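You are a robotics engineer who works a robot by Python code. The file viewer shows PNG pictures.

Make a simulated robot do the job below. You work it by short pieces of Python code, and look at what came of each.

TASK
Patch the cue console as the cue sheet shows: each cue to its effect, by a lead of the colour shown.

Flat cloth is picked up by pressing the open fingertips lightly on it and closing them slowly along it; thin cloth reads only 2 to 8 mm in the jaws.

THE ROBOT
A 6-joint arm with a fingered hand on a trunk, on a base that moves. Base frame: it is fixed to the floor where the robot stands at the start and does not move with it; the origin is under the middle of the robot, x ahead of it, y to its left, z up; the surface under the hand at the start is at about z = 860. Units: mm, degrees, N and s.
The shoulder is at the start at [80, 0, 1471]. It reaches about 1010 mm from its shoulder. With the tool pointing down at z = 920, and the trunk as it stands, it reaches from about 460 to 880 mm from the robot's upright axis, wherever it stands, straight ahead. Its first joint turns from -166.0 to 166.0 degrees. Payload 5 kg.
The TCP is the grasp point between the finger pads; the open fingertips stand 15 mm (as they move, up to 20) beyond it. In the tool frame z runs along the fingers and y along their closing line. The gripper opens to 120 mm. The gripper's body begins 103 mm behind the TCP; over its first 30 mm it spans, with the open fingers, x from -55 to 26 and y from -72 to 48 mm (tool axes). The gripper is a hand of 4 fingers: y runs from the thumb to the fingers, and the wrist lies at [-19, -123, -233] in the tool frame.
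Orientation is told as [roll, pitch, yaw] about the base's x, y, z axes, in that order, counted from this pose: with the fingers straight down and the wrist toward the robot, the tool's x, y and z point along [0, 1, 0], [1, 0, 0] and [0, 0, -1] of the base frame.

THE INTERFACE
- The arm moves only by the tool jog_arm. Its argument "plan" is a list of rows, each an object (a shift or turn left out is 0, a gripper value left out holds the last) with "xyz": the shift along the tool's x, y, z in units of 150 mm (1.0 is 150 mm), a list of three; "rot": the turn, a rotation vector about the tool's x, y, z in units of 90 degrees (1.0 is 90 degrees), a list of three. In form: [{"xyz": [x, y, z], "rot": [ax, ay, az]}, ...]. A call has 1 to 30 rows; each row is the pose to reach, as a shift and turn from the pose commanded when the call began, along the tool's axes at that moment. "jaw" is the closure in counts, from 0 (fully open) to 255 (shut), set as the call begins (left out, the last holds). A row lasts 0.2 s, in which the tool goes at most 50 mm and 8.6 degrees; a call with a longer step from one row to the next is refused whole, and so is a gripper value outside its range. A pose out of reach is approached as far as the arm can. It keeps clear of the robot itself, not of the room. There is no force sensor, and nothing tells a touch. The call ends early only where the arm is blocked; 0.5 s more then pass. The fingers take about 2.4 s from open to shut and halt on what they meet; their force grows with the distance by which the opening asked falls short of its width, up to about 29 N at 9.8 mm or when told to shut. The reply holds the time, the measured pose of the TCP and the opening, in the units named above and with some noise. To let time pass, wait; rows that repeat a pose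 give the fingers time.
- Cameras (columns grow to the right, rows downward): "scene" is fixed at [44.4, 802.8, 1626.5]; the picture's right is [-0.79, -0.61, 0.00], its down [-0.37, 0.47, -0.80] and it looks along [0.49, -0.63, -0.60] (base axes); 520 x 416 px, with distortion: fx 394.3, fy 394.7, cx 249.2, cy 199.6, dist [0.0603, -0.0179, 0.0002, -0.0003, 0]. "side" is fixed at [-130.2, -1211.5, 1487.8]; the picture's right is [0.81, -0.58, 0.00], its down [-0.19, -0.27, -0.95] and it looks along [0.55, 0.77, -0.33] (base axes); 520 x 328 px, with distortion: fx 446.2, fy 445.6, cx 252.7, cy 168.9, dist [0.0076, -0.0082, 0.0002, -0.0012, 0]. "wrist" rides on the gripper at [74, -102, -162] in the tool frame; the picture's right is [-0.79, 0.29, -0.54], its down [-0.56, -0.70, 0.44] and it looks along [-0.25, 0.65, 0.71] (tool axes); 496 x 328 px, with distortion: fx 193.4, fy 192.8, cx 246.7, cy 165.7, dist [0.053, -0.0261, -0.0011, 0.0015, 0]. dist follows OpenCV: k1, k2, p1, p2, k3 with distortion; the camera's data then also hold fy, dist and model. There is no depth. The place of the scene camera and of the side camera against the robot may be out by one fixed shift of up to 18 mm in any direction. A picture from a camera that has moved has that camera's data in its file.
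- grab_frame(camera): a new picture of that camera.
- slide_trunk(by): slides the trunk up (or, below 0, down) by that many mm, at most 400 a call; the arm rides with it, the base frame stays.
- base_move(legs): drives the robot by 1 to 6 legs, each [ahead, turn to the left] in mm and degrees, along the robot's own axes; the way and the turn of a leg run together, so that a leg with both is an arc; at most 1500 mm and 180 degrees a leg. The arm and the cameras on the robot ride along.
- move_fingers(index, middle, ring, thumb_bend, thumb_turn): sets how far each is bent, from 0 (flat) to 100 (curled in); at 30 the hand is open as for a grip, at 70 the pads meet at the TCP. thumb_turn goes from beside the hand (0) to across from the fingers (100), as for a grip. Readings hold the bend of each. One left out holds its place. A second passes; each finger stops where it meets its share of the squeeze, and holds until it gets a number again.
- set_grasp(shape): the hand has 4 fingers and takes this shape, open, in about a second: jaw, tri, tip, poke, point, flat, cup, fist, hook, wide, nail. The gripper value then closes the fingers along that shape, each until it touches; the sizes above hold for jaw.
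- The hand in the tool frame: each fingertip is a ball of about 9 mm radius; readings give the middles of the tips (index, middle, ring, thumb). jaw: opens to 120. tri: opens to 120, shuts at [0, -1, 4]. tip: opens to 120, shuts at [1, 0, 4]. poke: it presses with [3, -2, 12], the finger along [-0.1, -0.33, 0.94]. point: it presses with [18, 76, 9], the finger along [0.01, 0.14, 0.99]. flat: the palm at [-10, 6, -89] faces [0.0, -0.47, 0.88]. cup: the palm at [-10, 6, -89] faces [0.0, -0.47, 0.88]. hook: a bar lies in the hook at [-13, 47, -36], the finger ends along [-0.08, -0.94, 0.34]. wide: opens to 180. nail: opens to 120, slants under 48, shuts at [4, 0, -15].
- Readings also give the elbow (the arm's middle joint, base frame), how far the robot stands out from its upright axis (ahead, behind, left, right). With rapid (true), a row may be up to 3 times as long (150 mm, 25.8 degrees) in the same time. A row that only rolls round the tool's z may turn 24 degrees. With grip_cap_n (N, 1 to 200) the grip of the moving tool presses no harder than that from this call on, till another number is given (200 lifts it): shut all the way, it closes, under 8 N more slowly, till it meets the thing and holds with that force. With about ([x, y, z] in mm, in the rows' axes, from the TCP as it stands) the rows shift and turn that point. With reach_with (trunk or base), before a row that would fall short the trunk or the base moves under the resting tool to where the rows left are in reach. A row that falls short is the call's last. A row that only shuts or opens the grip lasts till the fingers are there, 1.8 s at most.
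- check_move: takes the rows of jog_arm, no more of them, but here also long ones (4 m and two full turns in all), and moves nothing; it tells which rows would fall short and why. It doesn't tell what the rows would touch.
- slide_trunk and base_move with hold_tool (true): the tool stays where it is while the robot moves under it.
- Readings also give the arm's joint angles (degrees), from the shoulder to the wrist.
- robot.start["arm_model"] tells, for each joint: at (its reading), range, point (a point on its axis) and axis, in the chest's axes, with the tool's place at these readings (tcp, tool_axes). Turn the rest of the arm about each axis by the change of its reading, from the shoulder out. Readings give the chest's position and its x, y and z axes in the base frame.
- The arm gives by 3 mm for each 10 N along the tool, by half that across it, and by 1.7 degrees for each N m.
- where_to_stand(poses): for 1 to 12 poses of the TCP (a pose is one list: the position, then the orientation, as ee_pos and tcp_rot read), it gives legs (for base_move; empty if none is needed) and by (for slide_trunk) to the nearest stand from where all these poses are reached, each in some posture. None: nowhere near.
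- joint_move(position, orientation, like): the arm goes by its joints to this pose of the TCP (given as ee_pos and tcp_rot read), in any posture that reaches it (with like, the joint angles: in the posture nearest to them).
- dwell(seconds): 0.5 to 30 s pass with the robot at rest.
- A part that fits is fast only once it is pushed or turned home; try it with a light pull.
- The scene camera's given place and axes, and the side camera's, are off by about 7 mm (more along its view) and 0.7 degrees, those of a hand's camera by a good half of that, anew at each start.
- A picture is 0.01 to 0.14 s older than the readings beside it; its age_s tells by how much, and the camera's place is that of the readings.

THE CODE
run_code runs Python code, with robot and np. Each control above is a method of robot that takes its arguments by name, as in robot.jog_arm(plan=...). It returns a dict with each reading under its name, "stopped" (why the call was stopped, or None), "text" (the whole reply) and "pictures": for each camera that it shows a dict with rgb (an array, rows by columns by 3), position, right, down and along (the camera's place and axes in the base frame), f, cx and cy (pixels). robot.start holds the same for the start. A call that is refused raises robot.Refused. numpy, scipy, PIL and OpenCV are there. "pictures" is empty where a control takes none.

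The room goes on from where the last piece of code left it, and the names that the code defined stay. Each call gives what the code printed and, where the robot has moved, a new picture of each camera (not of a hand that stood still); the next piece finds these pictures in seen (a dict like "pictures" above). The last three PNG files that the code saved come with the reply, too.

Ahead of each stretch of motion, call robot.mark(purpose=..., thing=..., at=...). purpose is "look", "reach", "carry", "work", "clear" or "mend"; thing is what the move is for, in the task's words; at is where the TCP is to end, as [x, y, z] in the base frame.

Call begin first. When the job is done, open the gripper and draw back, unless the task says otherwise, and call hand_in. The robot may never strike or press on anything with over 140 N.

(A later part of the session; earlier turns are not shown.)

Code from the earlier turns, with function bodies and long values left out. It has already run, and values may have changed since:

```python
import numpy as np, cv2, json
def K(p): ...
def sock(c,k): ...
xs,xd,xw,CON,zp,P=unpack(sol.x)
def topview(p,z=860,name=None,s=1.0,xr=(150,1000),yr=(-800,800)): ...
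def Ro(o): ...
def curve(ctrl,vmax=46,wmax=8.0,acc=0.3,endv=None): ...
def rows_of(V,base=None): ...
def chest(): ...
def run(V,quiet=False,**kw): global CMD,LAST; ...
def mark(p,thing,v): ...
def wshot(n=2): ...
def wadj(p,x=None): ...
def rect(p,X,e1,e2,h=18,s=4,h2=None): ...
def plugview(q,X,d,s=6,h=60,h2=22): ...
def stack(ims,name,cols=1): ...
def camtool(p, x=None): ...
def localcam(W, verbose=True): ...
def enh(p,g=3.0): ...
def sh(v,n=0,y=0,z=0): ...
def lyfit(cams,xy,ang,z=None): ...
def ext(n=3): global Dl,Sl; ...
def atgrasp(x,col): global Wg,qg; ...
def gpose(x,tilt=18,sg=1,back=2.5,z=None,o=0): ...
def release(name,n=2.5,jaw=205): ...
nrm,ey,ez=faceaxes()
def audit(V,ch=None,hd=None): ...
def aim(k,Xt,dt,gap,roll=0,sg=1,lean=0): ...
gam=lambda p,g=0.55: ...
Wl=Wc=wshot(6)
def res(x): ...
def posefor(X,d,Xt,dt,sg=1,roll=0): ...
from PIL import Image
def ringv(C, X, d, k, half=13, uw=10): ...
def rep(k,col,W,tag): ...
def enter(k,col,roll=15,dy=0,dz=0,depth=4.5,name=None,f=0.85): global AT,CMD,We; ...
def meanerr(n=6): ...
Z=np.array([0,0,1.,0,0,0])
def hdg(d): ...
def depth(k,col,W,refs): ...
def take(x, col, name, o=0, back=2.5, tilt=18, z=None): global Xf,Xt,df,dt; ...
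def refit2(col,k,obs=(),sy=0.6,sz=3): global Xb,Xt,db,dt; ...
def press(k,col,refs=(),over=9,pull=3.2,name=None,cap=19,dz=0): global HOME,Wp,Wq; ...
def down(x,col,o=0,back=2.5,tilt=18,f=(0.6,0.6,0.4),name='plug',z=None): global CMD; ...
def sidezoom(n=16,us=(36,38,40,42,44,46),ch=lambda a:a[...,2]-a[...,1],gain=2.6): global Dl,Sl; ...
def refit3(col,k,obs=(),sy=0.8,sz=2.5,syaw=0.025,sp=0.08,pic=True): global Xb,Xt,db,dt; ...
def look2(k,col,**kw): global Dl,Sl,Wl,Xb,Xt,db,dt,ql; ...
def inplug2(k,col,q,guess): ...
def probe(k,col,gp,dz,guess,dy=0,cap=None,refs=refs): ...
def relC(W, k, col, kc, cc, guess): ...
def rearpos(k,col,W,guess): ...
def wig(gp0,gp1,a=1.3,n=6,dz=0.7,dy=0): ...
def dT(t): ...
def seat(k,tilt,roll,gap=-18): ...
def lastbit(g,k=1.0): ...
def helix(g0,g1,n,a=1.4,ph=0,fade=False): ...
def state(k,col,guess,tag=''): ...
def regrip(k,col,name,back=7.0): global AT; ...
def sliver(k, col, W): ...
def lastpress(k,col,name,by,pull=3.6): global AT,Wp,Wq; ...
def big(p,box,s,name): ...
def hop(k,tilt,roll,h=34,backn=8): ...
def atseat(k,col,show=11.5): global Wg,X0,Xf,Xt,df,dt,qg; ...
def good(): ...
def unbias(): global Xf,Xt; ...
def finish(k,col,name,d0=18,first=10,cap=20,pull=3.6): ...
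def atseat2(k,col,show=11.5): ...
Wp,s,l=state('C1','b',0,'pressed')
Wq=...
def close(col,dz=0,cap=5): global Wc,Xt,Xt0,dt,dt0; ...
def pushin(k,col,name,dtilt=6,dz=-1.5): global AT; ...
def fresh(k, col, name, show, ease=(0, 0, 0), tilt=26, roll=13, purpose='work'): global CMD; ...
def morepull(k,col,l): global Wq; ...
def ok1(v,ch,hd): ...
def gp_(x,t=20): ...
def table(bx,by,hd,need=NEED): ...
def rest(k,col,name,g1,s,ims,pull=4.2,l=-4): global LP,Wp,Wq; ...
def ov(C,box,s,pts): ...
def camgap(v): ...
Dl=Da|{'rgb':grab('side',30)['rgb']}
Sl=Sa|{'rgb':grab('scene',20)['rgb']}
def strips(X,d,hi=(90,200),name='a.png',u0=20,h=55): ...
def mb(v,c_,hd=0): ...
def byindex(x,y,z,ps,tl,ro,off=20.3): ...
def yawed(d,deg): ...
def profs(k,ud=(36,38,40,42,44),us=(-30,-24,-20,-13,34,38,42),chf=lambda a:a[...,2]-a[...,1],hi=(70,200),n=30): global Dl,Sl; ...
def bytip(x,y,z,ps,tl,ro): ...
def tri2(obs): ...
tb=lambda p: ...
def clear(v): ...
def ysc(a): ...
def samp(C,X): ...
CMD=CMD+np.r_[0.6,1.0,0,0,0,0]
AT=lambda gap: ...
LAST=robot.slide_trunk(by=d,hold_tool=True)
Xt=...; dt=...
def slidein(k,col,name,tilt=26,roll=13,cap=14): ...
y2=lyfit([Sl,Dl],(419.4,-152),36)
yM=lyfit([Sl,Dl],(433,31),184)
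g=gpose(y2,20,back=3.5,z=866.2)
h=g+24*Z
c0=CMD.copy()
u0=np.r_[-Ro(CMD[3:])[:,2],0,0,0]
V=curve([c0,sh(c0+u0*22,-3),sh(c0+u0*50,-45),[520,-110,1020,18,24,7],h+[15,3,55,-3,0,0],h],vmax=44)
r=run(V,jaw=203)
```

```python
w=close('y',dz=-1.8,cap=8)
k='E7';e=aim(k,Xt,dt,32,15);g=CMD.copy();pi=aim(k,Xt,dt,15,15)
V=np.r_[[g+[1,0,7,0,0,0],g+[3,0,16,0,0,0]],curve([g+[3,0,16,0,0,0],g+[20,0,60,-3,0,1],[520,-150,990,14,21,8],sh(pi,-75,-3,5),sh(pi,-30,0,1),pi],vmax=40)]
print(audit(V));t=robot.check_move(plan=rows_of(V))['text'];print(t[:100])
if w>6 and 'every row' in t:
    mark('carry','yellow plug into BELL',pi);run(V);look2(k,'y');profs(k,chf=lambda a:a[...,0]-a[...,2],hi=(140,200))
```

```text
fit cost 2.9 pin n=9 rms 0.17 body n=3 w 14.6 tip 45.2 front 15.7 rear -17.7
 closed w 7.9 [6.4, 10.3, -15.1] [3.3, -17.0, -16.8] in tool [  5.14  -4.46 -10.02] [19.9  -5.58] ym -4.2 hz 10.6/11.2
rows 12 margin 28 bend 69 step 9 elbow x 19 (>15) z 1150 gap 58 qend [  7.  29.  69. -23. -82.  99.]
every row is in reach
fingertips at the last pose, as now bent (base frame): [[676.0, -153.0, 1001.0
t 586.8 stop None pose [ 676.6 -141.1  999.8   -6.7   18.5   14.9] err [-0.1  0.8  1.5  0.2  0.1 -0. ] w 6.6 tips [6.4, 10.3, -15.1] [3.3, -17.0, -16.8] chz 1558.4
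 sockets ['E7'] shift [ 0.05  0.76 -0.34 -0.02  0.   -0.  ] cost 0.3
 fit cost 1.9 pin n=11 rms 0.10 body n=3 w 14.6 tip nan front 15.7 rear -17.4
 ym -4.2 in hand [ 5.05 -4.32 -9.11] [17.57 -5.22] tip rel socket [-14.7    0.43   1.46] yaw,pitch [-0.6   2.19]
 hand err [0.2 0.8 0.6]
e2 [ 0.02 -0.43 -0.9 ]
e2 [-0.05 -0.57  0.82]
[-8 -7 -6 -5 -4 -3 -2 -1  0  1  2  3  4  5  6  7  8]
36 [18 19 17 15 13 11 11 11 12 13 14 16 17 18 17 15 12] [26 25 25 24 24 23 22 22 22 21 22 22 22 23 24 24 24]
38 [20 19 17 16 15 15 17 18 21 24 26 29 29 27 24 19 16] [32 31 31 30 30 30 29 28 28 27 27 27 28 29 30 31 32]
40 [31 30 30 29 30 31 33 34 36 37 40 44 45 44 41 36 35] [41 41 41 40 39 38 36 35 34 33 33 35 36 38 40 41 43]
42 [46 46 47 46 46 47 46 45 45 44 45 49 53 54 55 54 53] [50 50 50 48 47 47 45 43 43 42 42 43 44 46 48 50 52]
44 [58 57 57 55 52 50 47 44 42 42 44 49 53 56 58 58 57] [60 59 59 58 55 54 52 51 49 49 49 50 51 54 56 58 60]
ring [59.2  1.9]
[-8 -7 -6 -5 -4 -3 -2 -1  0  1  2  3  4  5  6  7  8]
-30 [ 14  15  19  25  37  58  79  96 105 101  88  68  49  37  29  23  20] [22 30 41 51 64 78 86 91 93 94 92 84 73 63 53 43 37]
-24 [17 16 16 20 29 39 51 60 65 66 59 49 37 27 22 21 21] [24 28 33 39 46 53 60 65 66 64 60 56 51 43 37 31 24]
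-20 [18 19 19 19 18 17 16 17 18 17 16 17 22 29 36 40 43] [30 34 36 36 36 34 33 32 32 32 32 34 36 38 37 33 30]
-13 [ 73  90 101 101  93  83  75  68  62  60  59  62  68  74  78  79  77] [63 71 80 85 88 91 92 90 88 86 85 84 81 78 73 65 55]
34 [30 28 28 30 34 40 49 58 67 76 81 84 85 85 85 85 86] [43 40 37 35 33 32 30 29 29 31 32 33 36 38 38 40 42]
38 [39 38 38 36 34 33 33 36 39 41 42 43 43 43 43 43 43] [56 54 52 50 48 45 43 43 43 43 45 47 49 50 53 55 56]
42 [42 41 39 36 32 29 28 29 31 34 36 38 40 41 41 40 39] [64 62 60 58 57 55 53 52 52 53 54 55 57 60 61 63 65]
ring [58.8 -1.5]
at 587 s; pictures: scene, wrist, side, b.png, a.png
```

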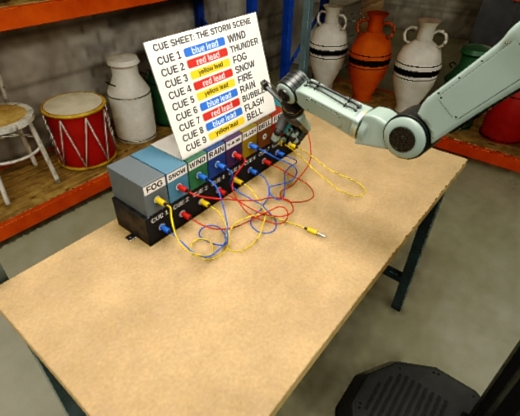

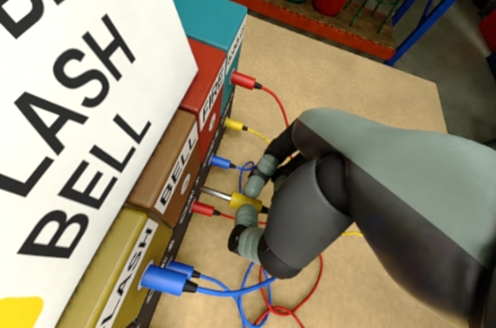

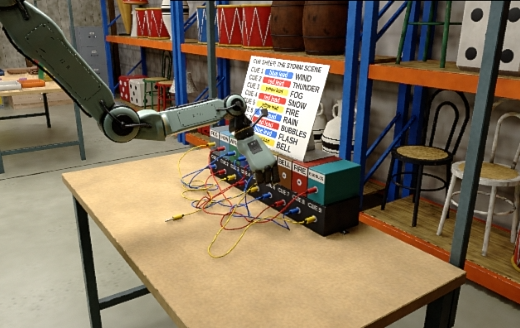

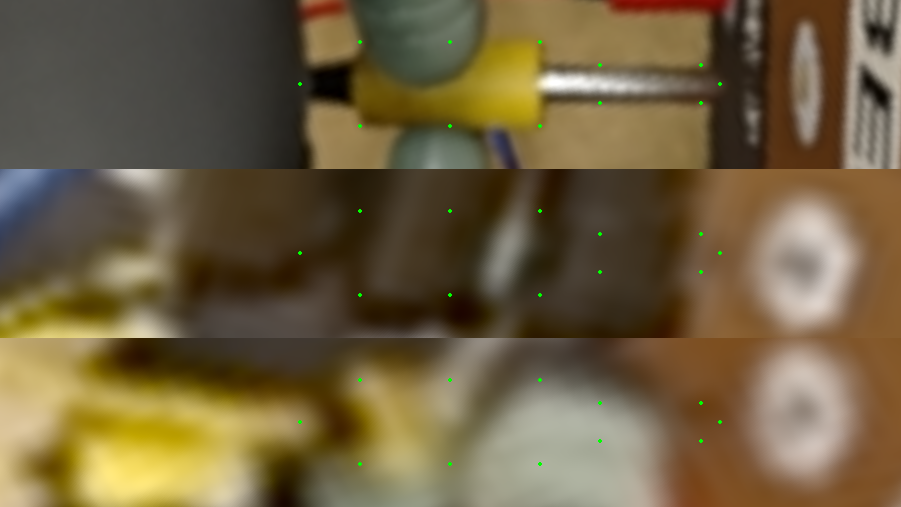

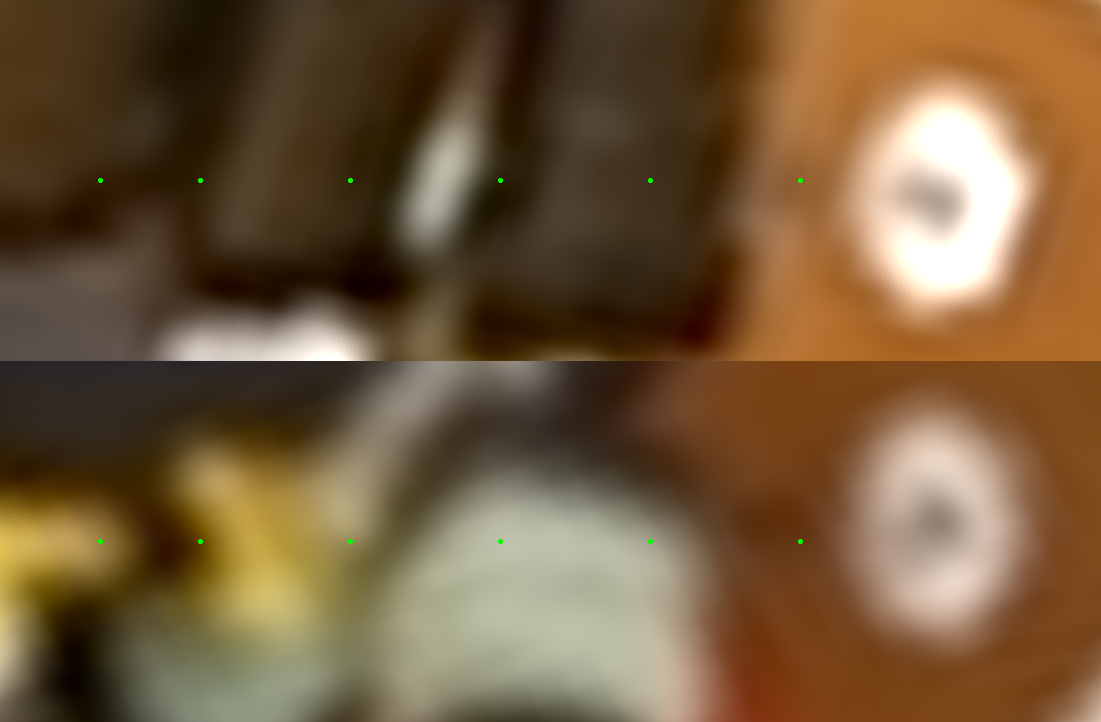

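```python
refit3('y',k,[(Dl,42,1.2,0.5),(Sl,41,-0.5,0.7),(Sl,-22,0.6,0.7)],pic=False)
enter(k,'y',roll=15,name='yellow plug into BELL',f=0.8);print(camgap(AT(-21.3)),AT(-21.3))
```

```text
fit cost 2.1 pin n=11 rms 0.11 body n=3 w 14.6 tip nan front 15.7 rear -17.2
 ym -4.2 in hand [ 5.04 -4.35 -9.17] [18.95 -4.4 ] tip rel socket [-14.7    0.1    0.31] yaw,pitch [-1.03  0.65]
  rows 1 margin 37 bend 56 step 0 elbow x 350 (>15) z 1253 gap 19 qend [  7.  36.  56. -23. -78.  99.]
t 588.4 stop None pose [ 696.2 -140.8 1000.1   -5.8   17.9   14.9] err [ 0.1  1.7  0.9 -0.1  0.1 -0. ] w 6.6 tips [6.4, 10.3, -15.1] [3.3, -17.0, -16.8] chz 1558.4
  entered slip 0.1 side [ 0.  -0.1  0. ] pin [-0.4 -0.2 -0.2 -0.1] showing 22.3 (hc 19) abs 6.0 load [0.1 1.1 1.2] w 6.6
37.133036222161536 [ 712.86 -142.81  999.18   -5.7    17.78   14.91]
at 588 s; pictures: scene, wrist, side, a.png
```

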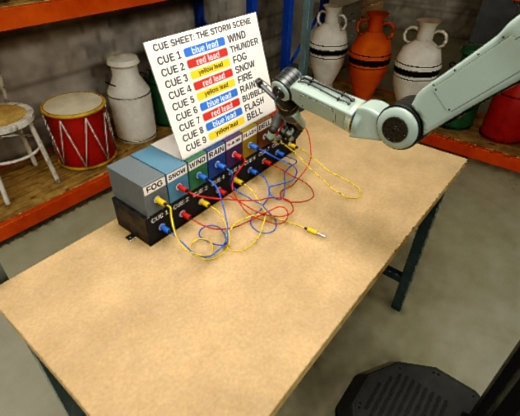

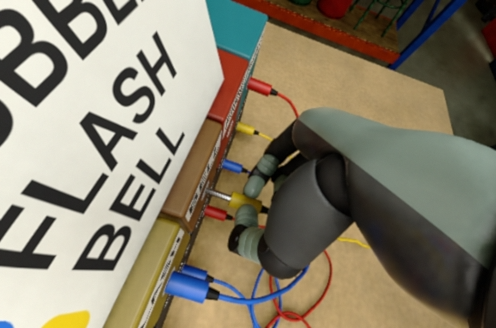

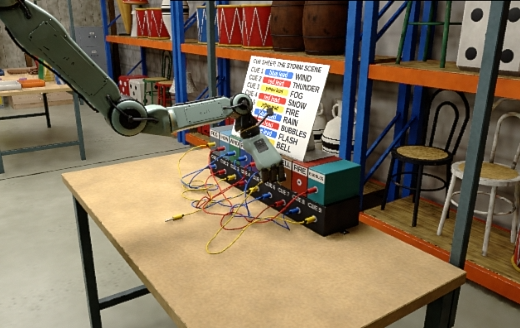

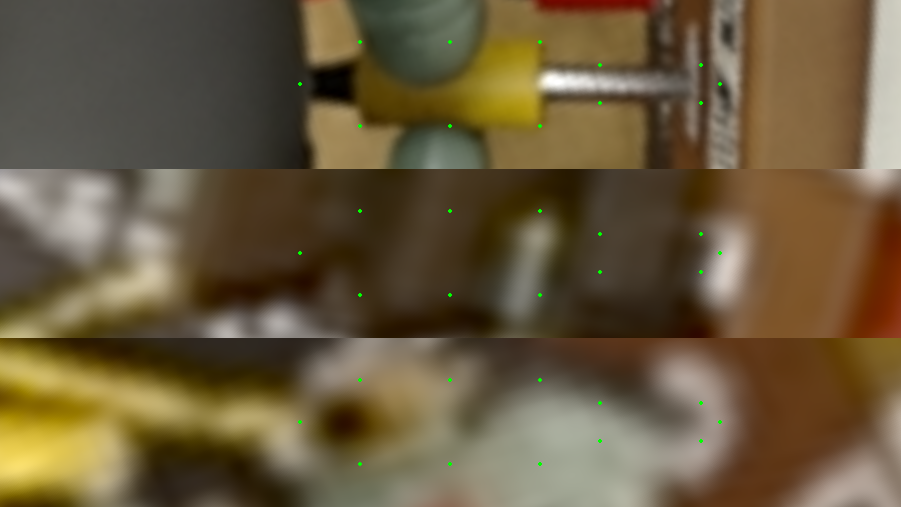

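```python
CMD=CMD+np.r_[0,0.7,0.5,0,0,0]
AT0=AT;AT=lambda gap:AT0(gap)+np.r_[0,0,0.2,0,4*np.clip((-gap-8)/11,0,1),0]
print(slidein(k,'y','yellow plug in BELL',tilt=26,roll=14,cap=12))
```

```text
slid in showing 12.7 (front says 12.6) load [-4.2  0.1 -0.1] [-4.   0.3  1. ] in tool [ 4.5 -4.3 -9.1] w 5.2
 no sockets seen
 fit cost 0.0 pin n=0 rms 0.00 body n=1 w 16.0 tip nan front 15.7 rear -18.3
 off [2.3 0.1 0. ] hdg -1.1 in tool [10.93 -3.61 -9.58] [25.89  0.25] he [-1.4 -1.1 -0.3]
 unbiased [  9.81  -3.62 -10.12]
t 593.0 stop None pose [ 707.3 -139.5  996.1   -1.1   25.9   14. ] err [-2.  -0.8 -0.4  0.  -0.1  0. ] w 9.3 tips [5.9, 12.7, -15.3] [4.0, -14.9, -16.1] chz 1558.8
 fix [2.4 1.4 0. ] depth 18.4 rows 2 margin 45 bend 61 step 2 elbow x 320 (>15) z 1229 gap 10 qend [  6.  32.  61. -24. -70. 100.]
  half showing 10.4 (front says 9.1) load [-7.3 -1.1  0.1] [-6.9 -2.4 -0.1] in tool [  5.2  -0.8 -12.7] w 8.2
  on showing 3.0 (front says 1.7) load [-4.1 -1.4 -0. ] [-5.2 -1.7 -1.6] in tool [  5.9  -0.9 -12.5] w 9.6
  pressed showing -0.4 (front says 0.3) load [-6.1 -0.8 -1. ] [-6.6 -1.7 -0.8] in tool [  6.2  -2.1 -13.1] w 9.6
  pulled showing -0.6 (front says -0.5) load [2.9 0.8 0.7] [2.3 0.8 0.7] in tool [  7.1   0.  -11.3] w 8.7
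True
at 598 s; pictures: scene, wrist, side, b.png, a.png
```

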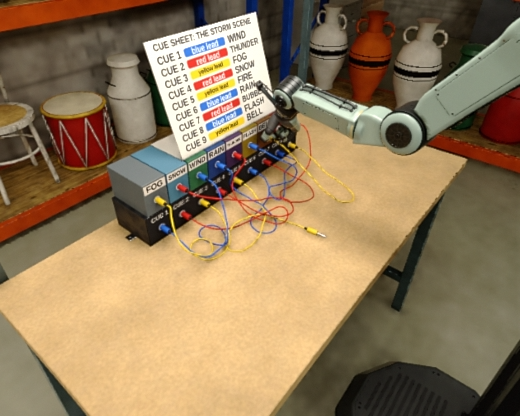

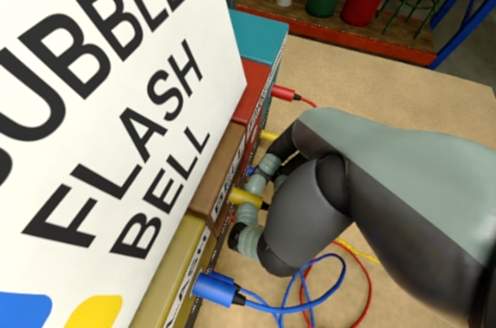

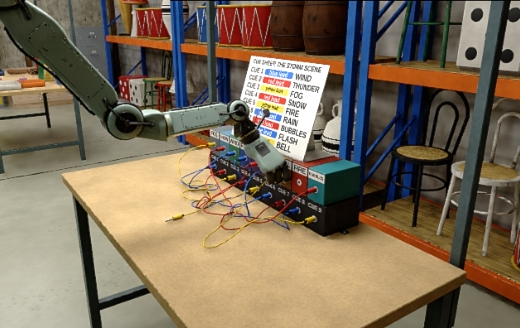

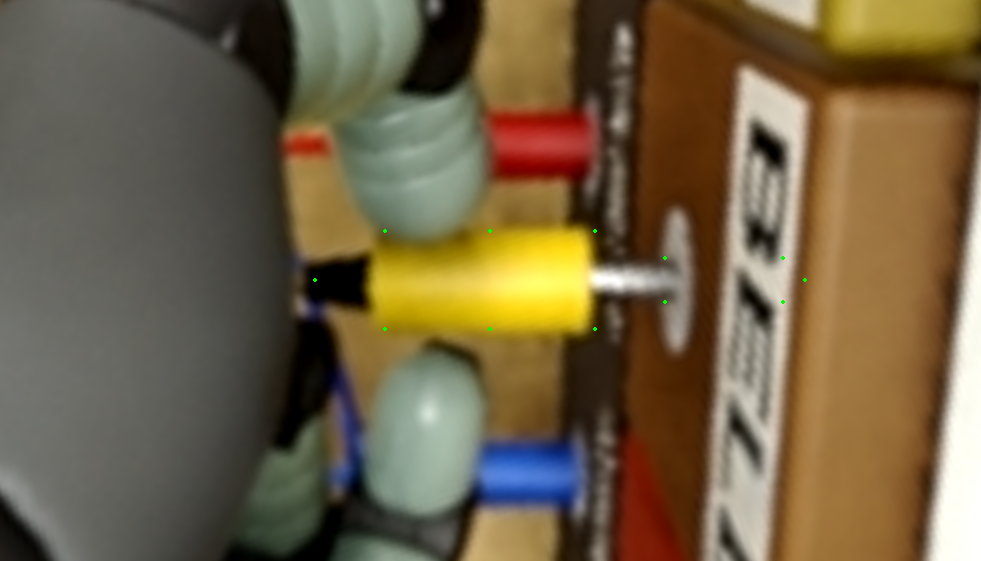

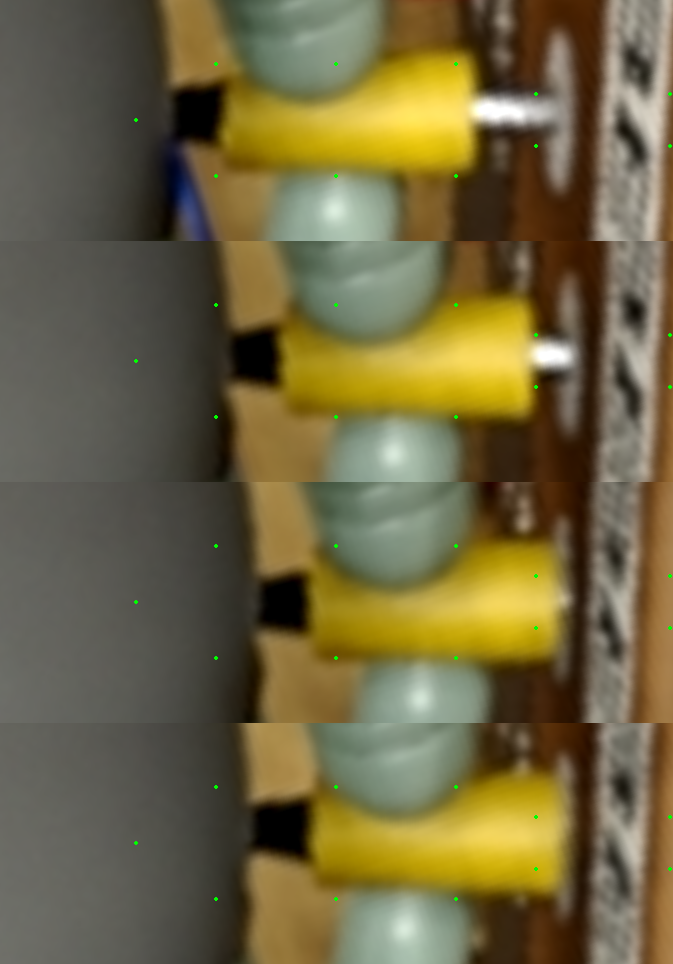

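```python
print(sliver(k,'y',Wp),sliver(k,'y',Wq))
W=wshot(10);print(sliver(k,'y',W))
ims=[]
for w_ in (Wp,W):
    q=wadj(w_);X=sock(CON,k)-8*nrm;e2=np.cross(X-q['position'],nrm);e2/=np.linalg.norm(e2);a,_=rect(q,X,nrm,e2,22,18,15);ims.append(Image.fromarray(np.clip(a*1.15,0,255).astype(np.uint8)))
stack(ims,'a.png',2)
```

```text
114 94
93
at 598 s; pictures: a.png
```

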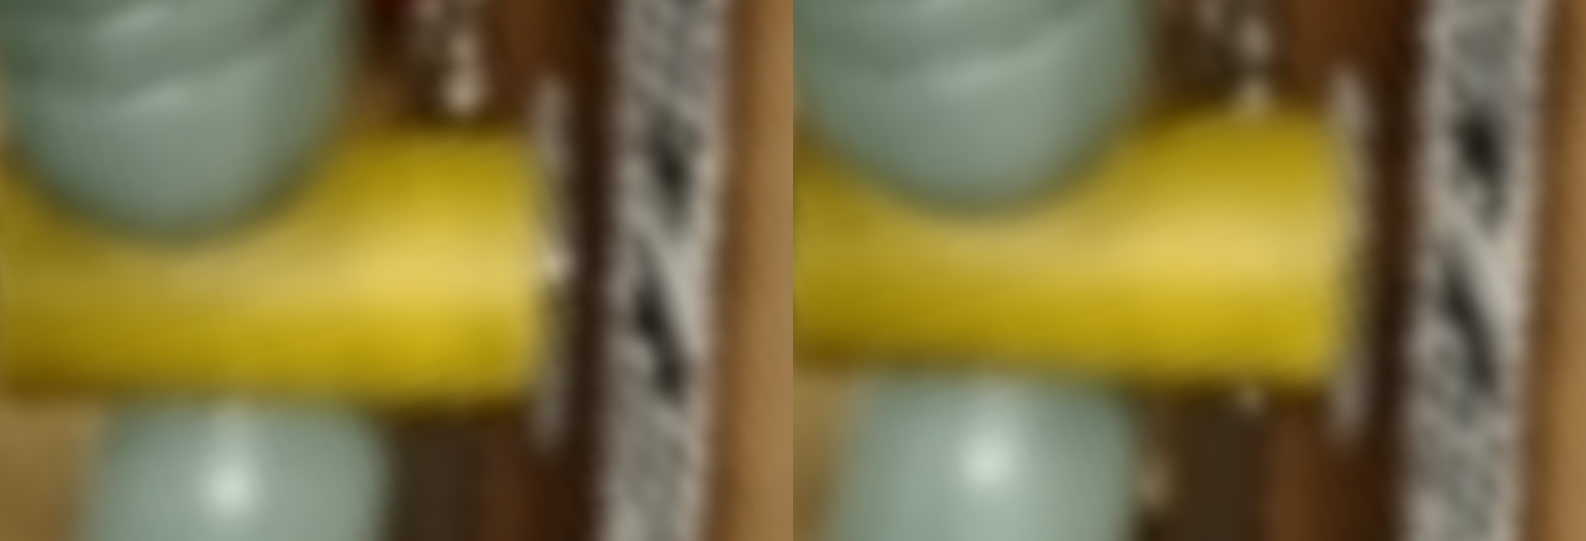

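```python
lastpress(k,'y','yellow plug in BELL',12.0,pull=3.8)
ims=[]
for w_ in (Wp,Wq):
    q=wadj(w_);X=sock(CON,k)-8*nrm;e2=np.cross(X-q['position'],nrm);e2/=np.linalg.norm(e2);a,_=rect(q,X,nrm,e2,22,18,15);ims.append(Image.fromarray(np.clip(a*1.15,0,255).astype(np.uint8)))
stack(ims,'b.png',2)
```

```text
pressed showing 0.0 (front says 0.9) load [-7.8 -1.   1.1] [-6.7  0.  -0. ] in tool [  5.   -1.8 -11.4] w 9.7
  sliver 116
  pulled showing -0.2 (front says 1.0) load [ 1.5 -1.4  0.3] [ 1.2 -0.3 -0.1] in tool [  7.6  -2.2 -11. ] w 8.4
  sliver 122
at 600 s; pictures: scene, wrist, side, a.png, b.png
```

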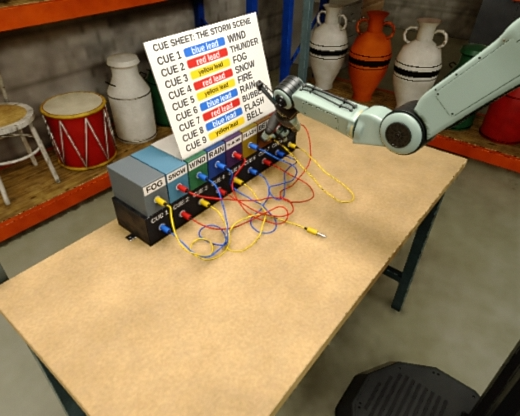

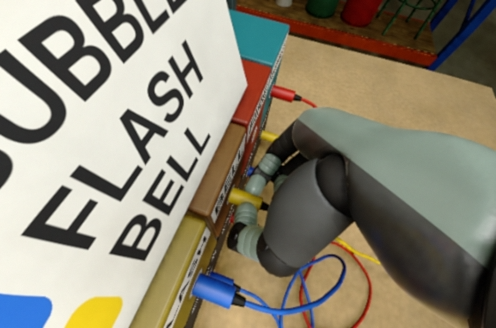

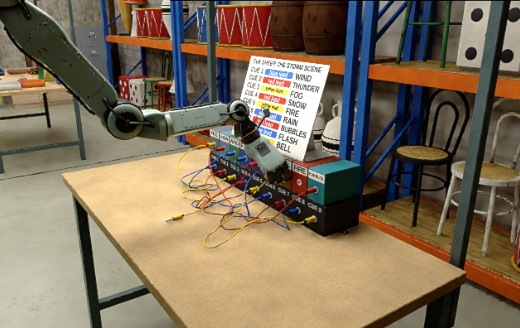

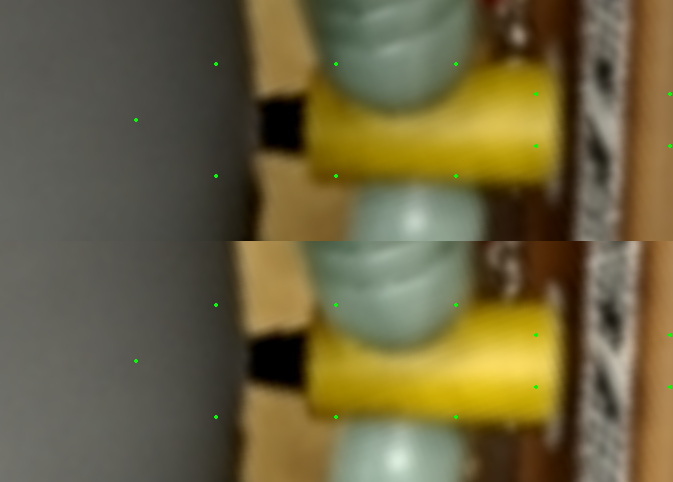

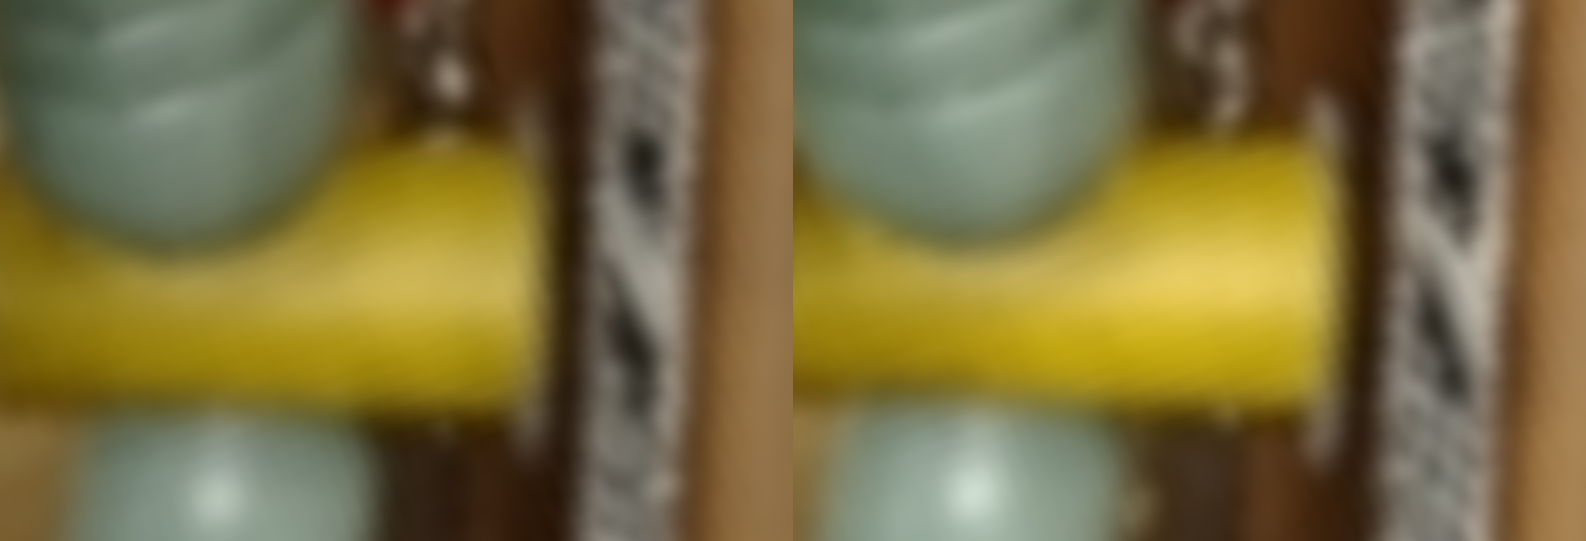

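```python
b=sh(CMD,1.4);mark('clear','yellow plug in BELL',sh(b,-60,0,55));run([b,b],jaw=196)
ext(12);yM=lyfit([Sl,Dl],(433,31),184);print(yM)
topview(gam(Sl,0.8),zp,'a.png',2.0,(330,760),(-400,320));big(gam(Dl,0.8),(155,145,320,255),9,'b.png')
g=gpose(yM,20,back=3.5,z=866.0);h=g+24*Z;c0=CMD.copy();u0=np.r_[-Ro(CMD[3:])[:,2],0,0,0];ch,hd=chest()
m=np.r_[505,-40,1010,95,20,4]
V=curve([c0,sh(c0+u0*22,-3),sh(c0+u0*52,-45)+[0,0,0,6,0,0],[570,-100,1030,50,22,8],[490,-20,990,115,20,3],h+[6,-3,40,-14,0,0],h],vmax=44,wmax=8.3);print(audit(V),[mb(v,ch,hd) for v in V][-6:],mb(g,ch,hd),min(camgap(v) for v in V))
print(robot.check_move(plan=rows_of(V))['text'][:200])
```

```text
t 600.6 stop None pose [ 719.2 -139.5  995.7   -0.9   26.1   13.9] err [-0.5 -0.6 -0.9  0.2  0.1 -0.1] w 12.5 tips [4.9, 14.9, -13.1] [5.3, -18.0, -16.4] chz 1559.3
[433.46  30.58 183.77]
rows 26 margin 11 bend 53 step 11 elbow x 157 (>15) z 1159 gap 26 qend [   9.   24.   53.   33. -103.  -96.] [(14, 76), (13, 71), (11, 66), (11, 60), (11, 56), (12, 53)] (17, 45) 74.09256785524303
would fall short: row 25, 26 (row 25: joint 6 at its end (1 is at the shoulder); short by 6.0 mm and 119.0 degrees; another posture of the arm reaches the last pose; with reach_with the robot looks fo
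at 601 s; pictures: scene, wrist, side, a.png, b.png
```

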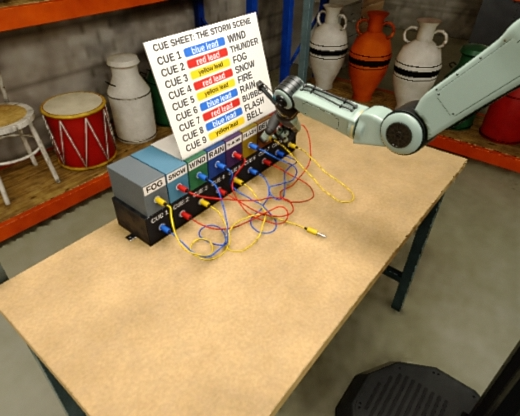

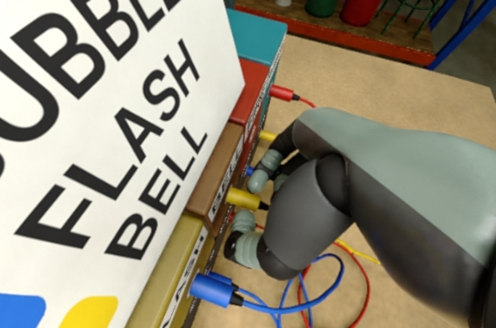

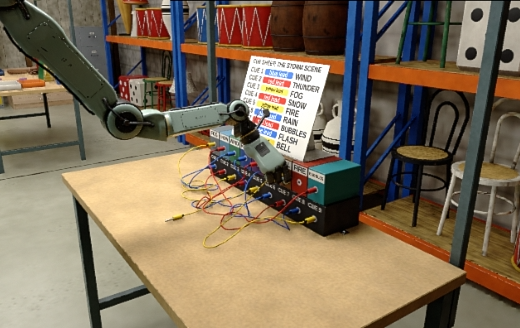

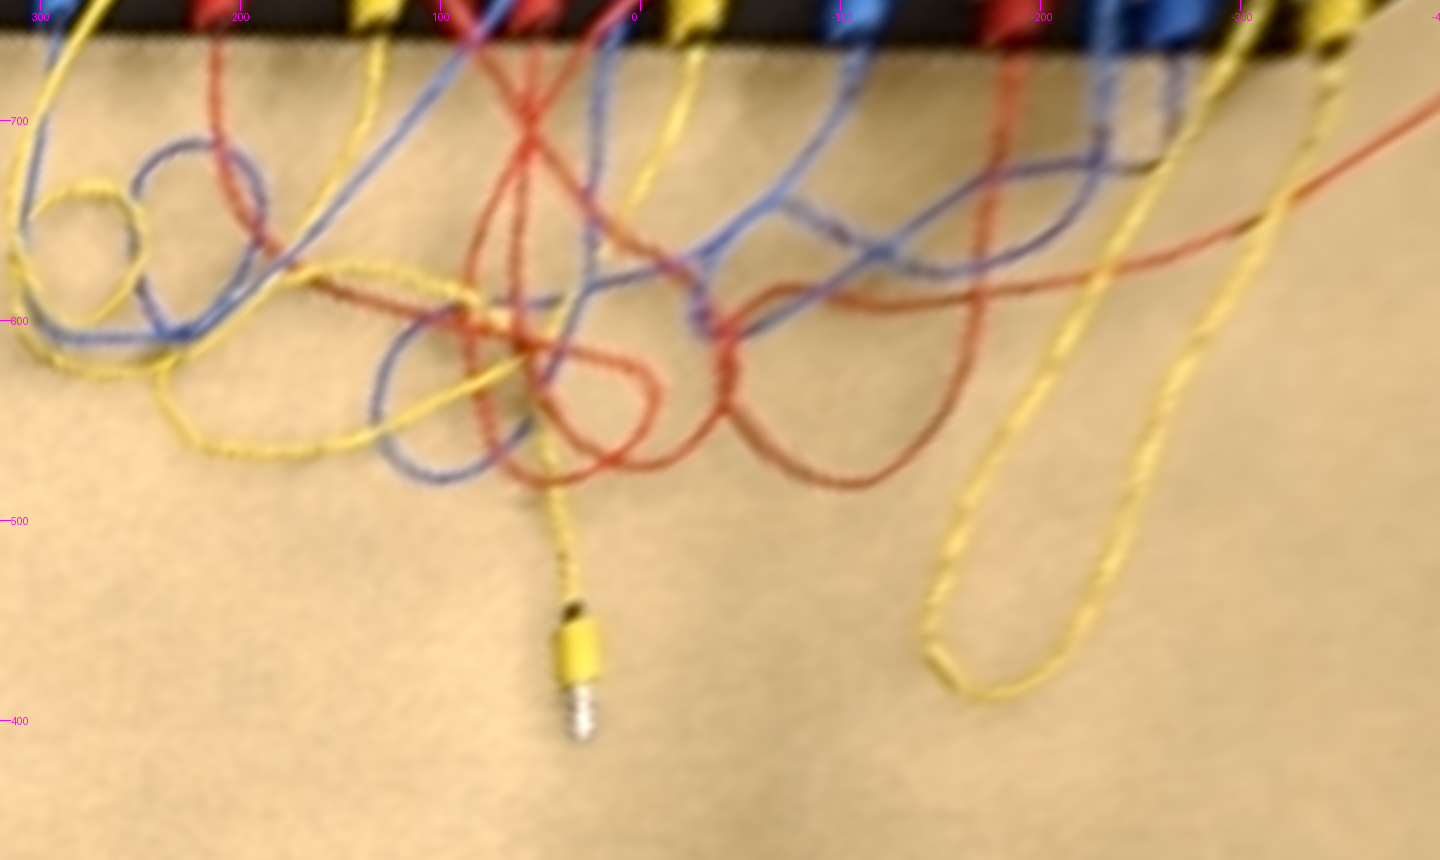

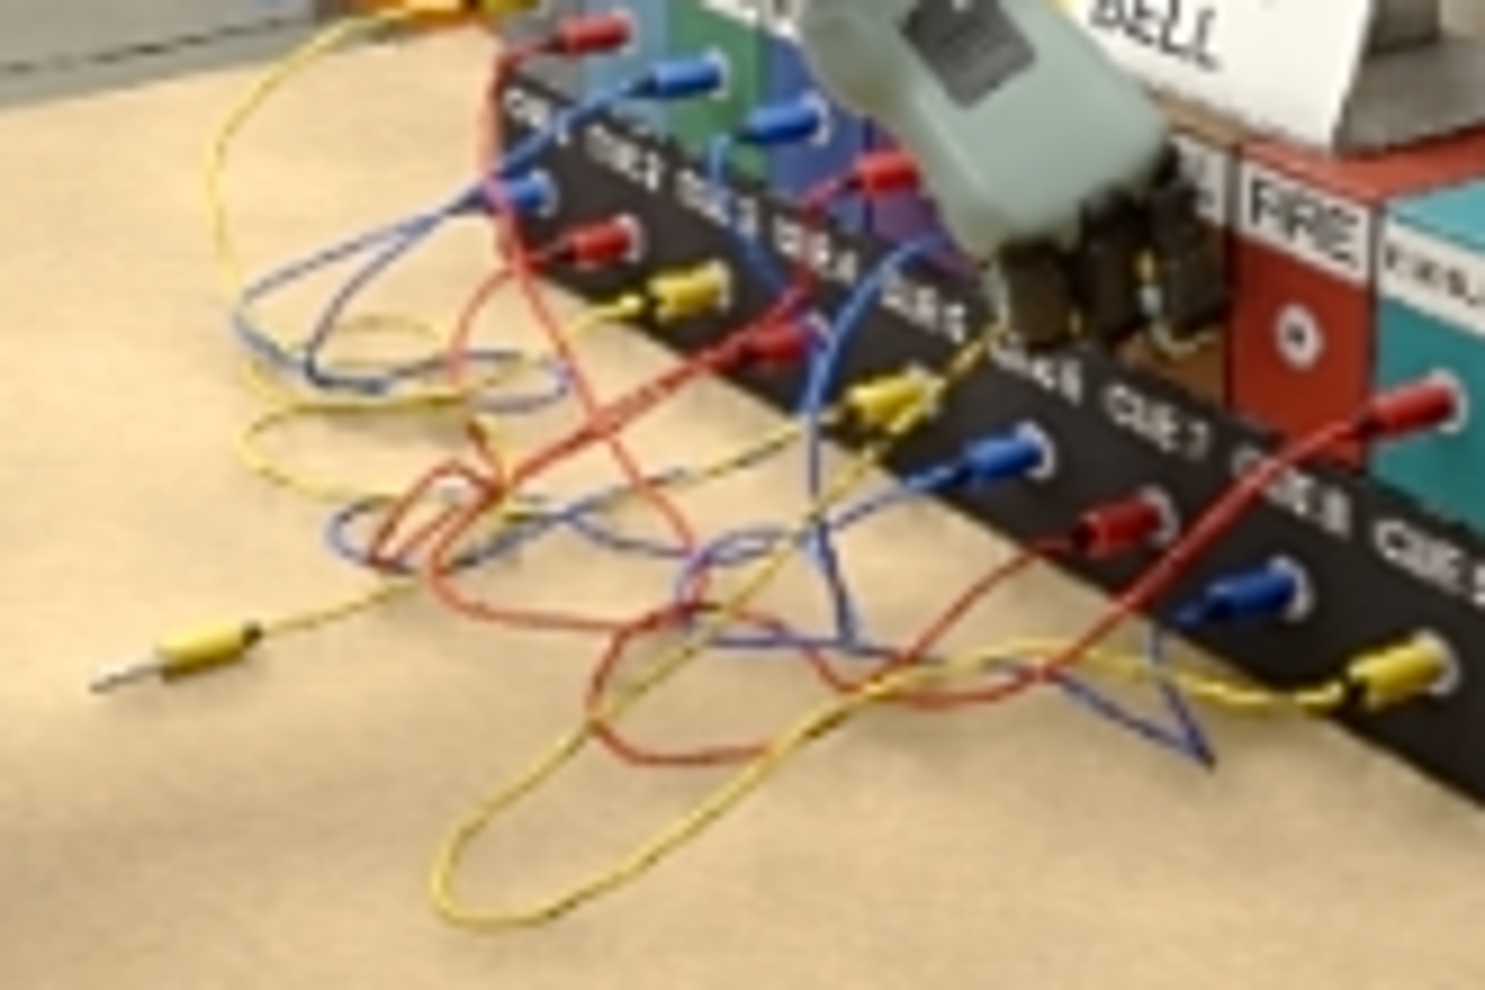

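```python
h2=h+[0,0,0,-10,0,0]
V=np.r_[[c0,c0],curve([c0,sh(c0+u0*22,-3),sh(c0+u0*52,-45)+[0,0,0,6,0,0],[570,-100,1030,50,22,8],[490,-20,990,112,20,3],h2+[6,-3,40,-12,0,0],h2],vmax=44,wmax=8.3)]
t=robot.check_move(plan=rows_of(V))['text'];print(len(V),t[:100])
if 'every row' in t:
    mark('reach','yellow plug for FIRE',g);r=run(V,jaw=201)
    W=wshot(4);qw,o=localcam(W);Xf,df,Xt,dt=atgrasp(yM,'y');topview(qw,zp,'a.png',4,(380,660),(-80,260))
```

```text
26 every row is in reach
fingertips at the last pose, as now bent (base frame): [[439.0, 51.0, 894.0], 
t 606.4 stop None pose [436.1  29.5 889.9 174.2  20.   -0.1] err [-0.9 -1.3 -0.1  0.4  0.  -0.1] w 26.8 tips [3.6, 23.0, -15.3] [3.0, -23.8, -16.7] chz 1559.3
 no sockets seen
 no sockets seen
 fit cost 2.3 pin n=5 rms 0.10 body n=3 w 14.8 tip 44.9 front 15.8 rear -18.0
 plug [432.64  31.66 867.17] ang -174.7 in tool [-2.61 -0.2  13.87] [ 19.96 -11.06]
at 606 s; pictures: scene, wrist, side, a.png
```

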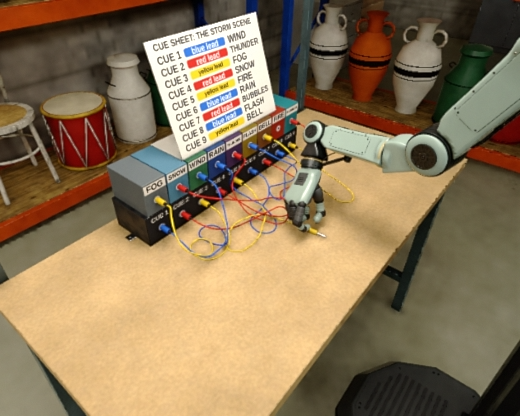

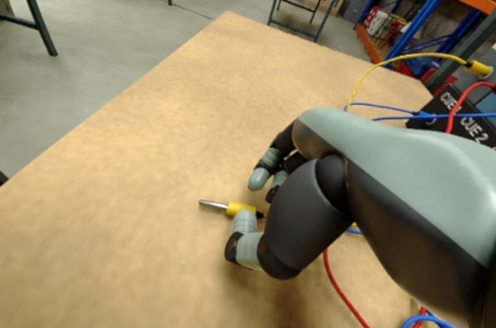

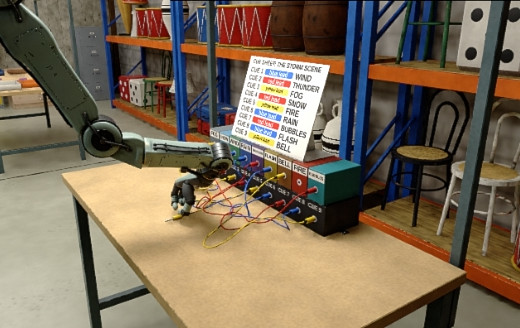

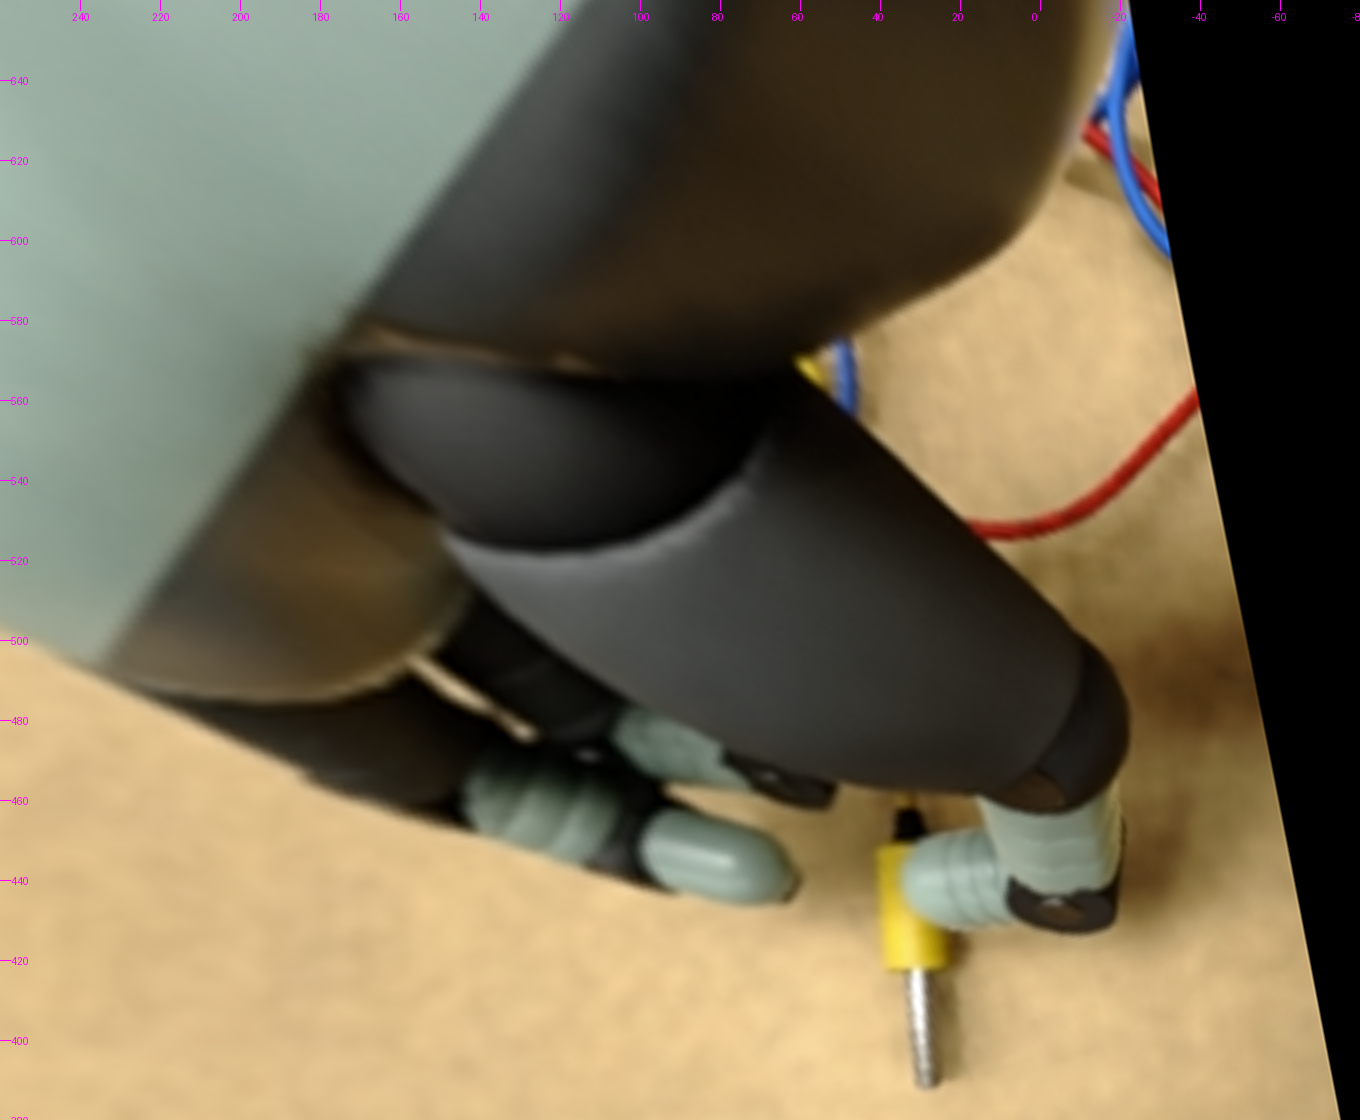

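```python
x=np.r_[Xf[:2],185.3];print(take(x,'y','yellow plug for FIRE',z=865.6,back=4.0,tilt=20));plugview(enh(camtool(Wc),1.0),Xt,dt,s=7,h=65,h2=40).save('b.png')
```

```text
no sockets seen
 fit cost 2.2 pin n=4 rms 0.08 body n=3 w 14.8 tip 45.0 front 15.8 rear -17.9
 plug [432.69  31.63 867.17] ang -174.7 in tool [-2.65 -0.23 13.85] [ 19.96 -11.07]
 hand err [-1.6 -0.3  2.6]
t 607.9 stop None pose [438.3  31.5 865.2 185.6  19.9  -0.1] err [ 1.7 -0.5 -0.4  0.3 -0.1 -0.1] w 27.1 tips [3.6, 23.0, -15.3] [3.0, -23.8, -16.7] chz 1558.3
 no sockets seen
 fit cost 0.8 pin n=11 rms 0.07 body n=3 w 14.9 tip 44.9 front 15.8 rear -17.2
 plug [432.65  31.16 867.17] ang -175.1 in tool [  8.73  -2.94 -10.49] [19.92  0.79]
 fit cost 1.0 pin n=6 rms 0.08 body n=3 w 14.6 tip 44.9 front 15.8 rear -17.1
 closed w 9.1 [4.5, 10.4, -14.9] [3.0, -17.4, -17.0] in tool [  8.78  -3.82 -10.84] [19.89 -2.68] ym -4.4 hz 13.0/13.2
True
at 610 s; pictures: scene, wrist, side, b.png
```

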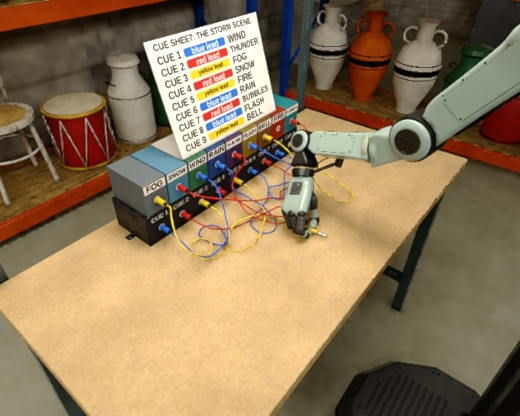

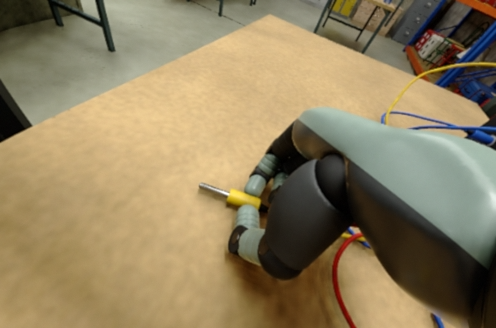

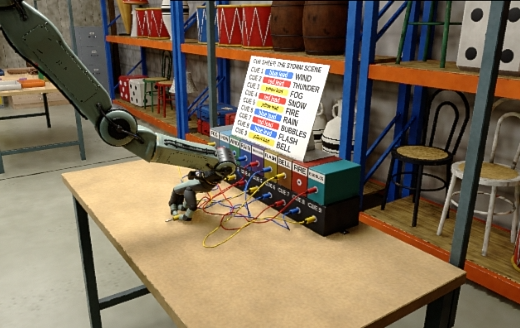

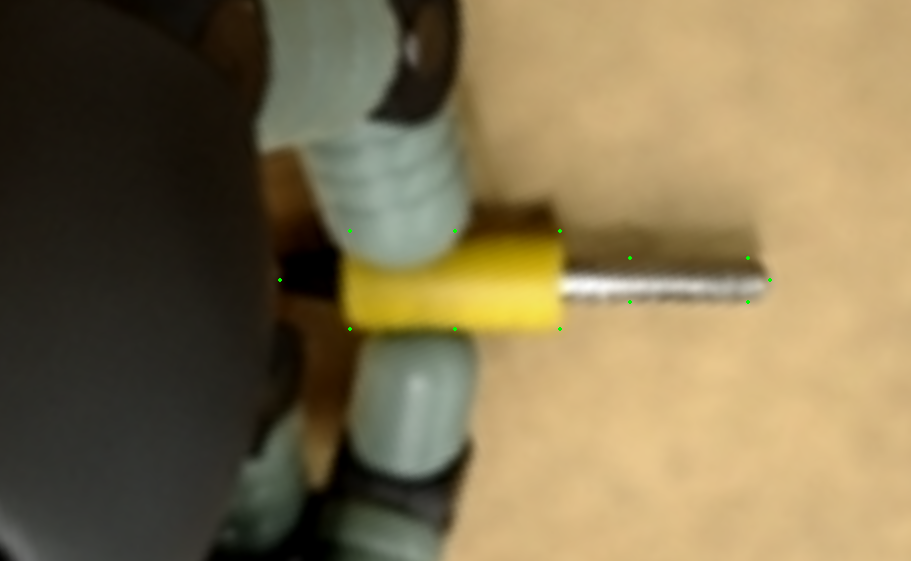

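```python
k='E8';g=CMD.copy();ch,hd=chest()
for P_ in ((330,-40,885,190),(320,-70,885,185),(310,-100,885,175),(310,-130,895,160),(330,-150,920,140)): print(P_,mb(np.r_[P_[:3],P_[3],20.,0],ch,hd))
m=np.r_[490,-205,1000,48,21,9]
V1=np.r_[[g+[-2,0,7,0,0,0]],curve([g+[-2,0,7,0,0,0],[385,10,884,187,20,0],[318,-55,884,182,20,0],[305,-140,895,150,20,1],[395,-185,965,95,21,5],m],vmax=38,wmax=8.3)]
print(audit(V1),[mb(v,ch,hd)[0] for v in V1]);print(V1.round(0)[::3]);print(robot.check_move(plan=rows_of(V1))['text'][:200])
```

```text
(330, -40, 885, 190) (-1, 72)
(320, -70, 885, 185) (-1, 73)
(310, -100, 885, 175) (0, 74)
(310, -130, 895, 160) (2, 77)
(330, -150, 920, 140) (6, 83)
rows 23 margin 2 bend 48 step 10 elbow x 120 (>15) z 1153 gap 195 qend [ 34.   3. 104.  13. -75.  17.] [15, 12, 9, 5, 3, 2, 2, 3, 5, 7, 9, 11, 14, 18, 21, 25, 28, 31, 34, 37, 39, 39, 40]
[[ 435.   32.  873.  185.   20.    0.]
 [ 370.   -9.  883.  185.   20.    0.]
 [ 317.  -92.  890.  167.   20.    1.]
 [ 329. -136.  910.  142.   20.    2.]
 [ 360. -162.  936.  118.   21.    3.]
 [ 401. -181.  960.   94.   21.    5.]
 [ 446. -195.  982.   70.   21.    7.]
 [ 485. -204.  998.   50.   21.    9.]]
every row is in reach
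fingertips at the last pose, as now bent (base frame): [[500.0, -214.0, 1001.0], [471.0, -233.0, 1042.0], [453.0, -247.0, 1043.0], [477.0, -197.0, 1007.0]]
at 610 s; pictures: scene, wrist, side
```

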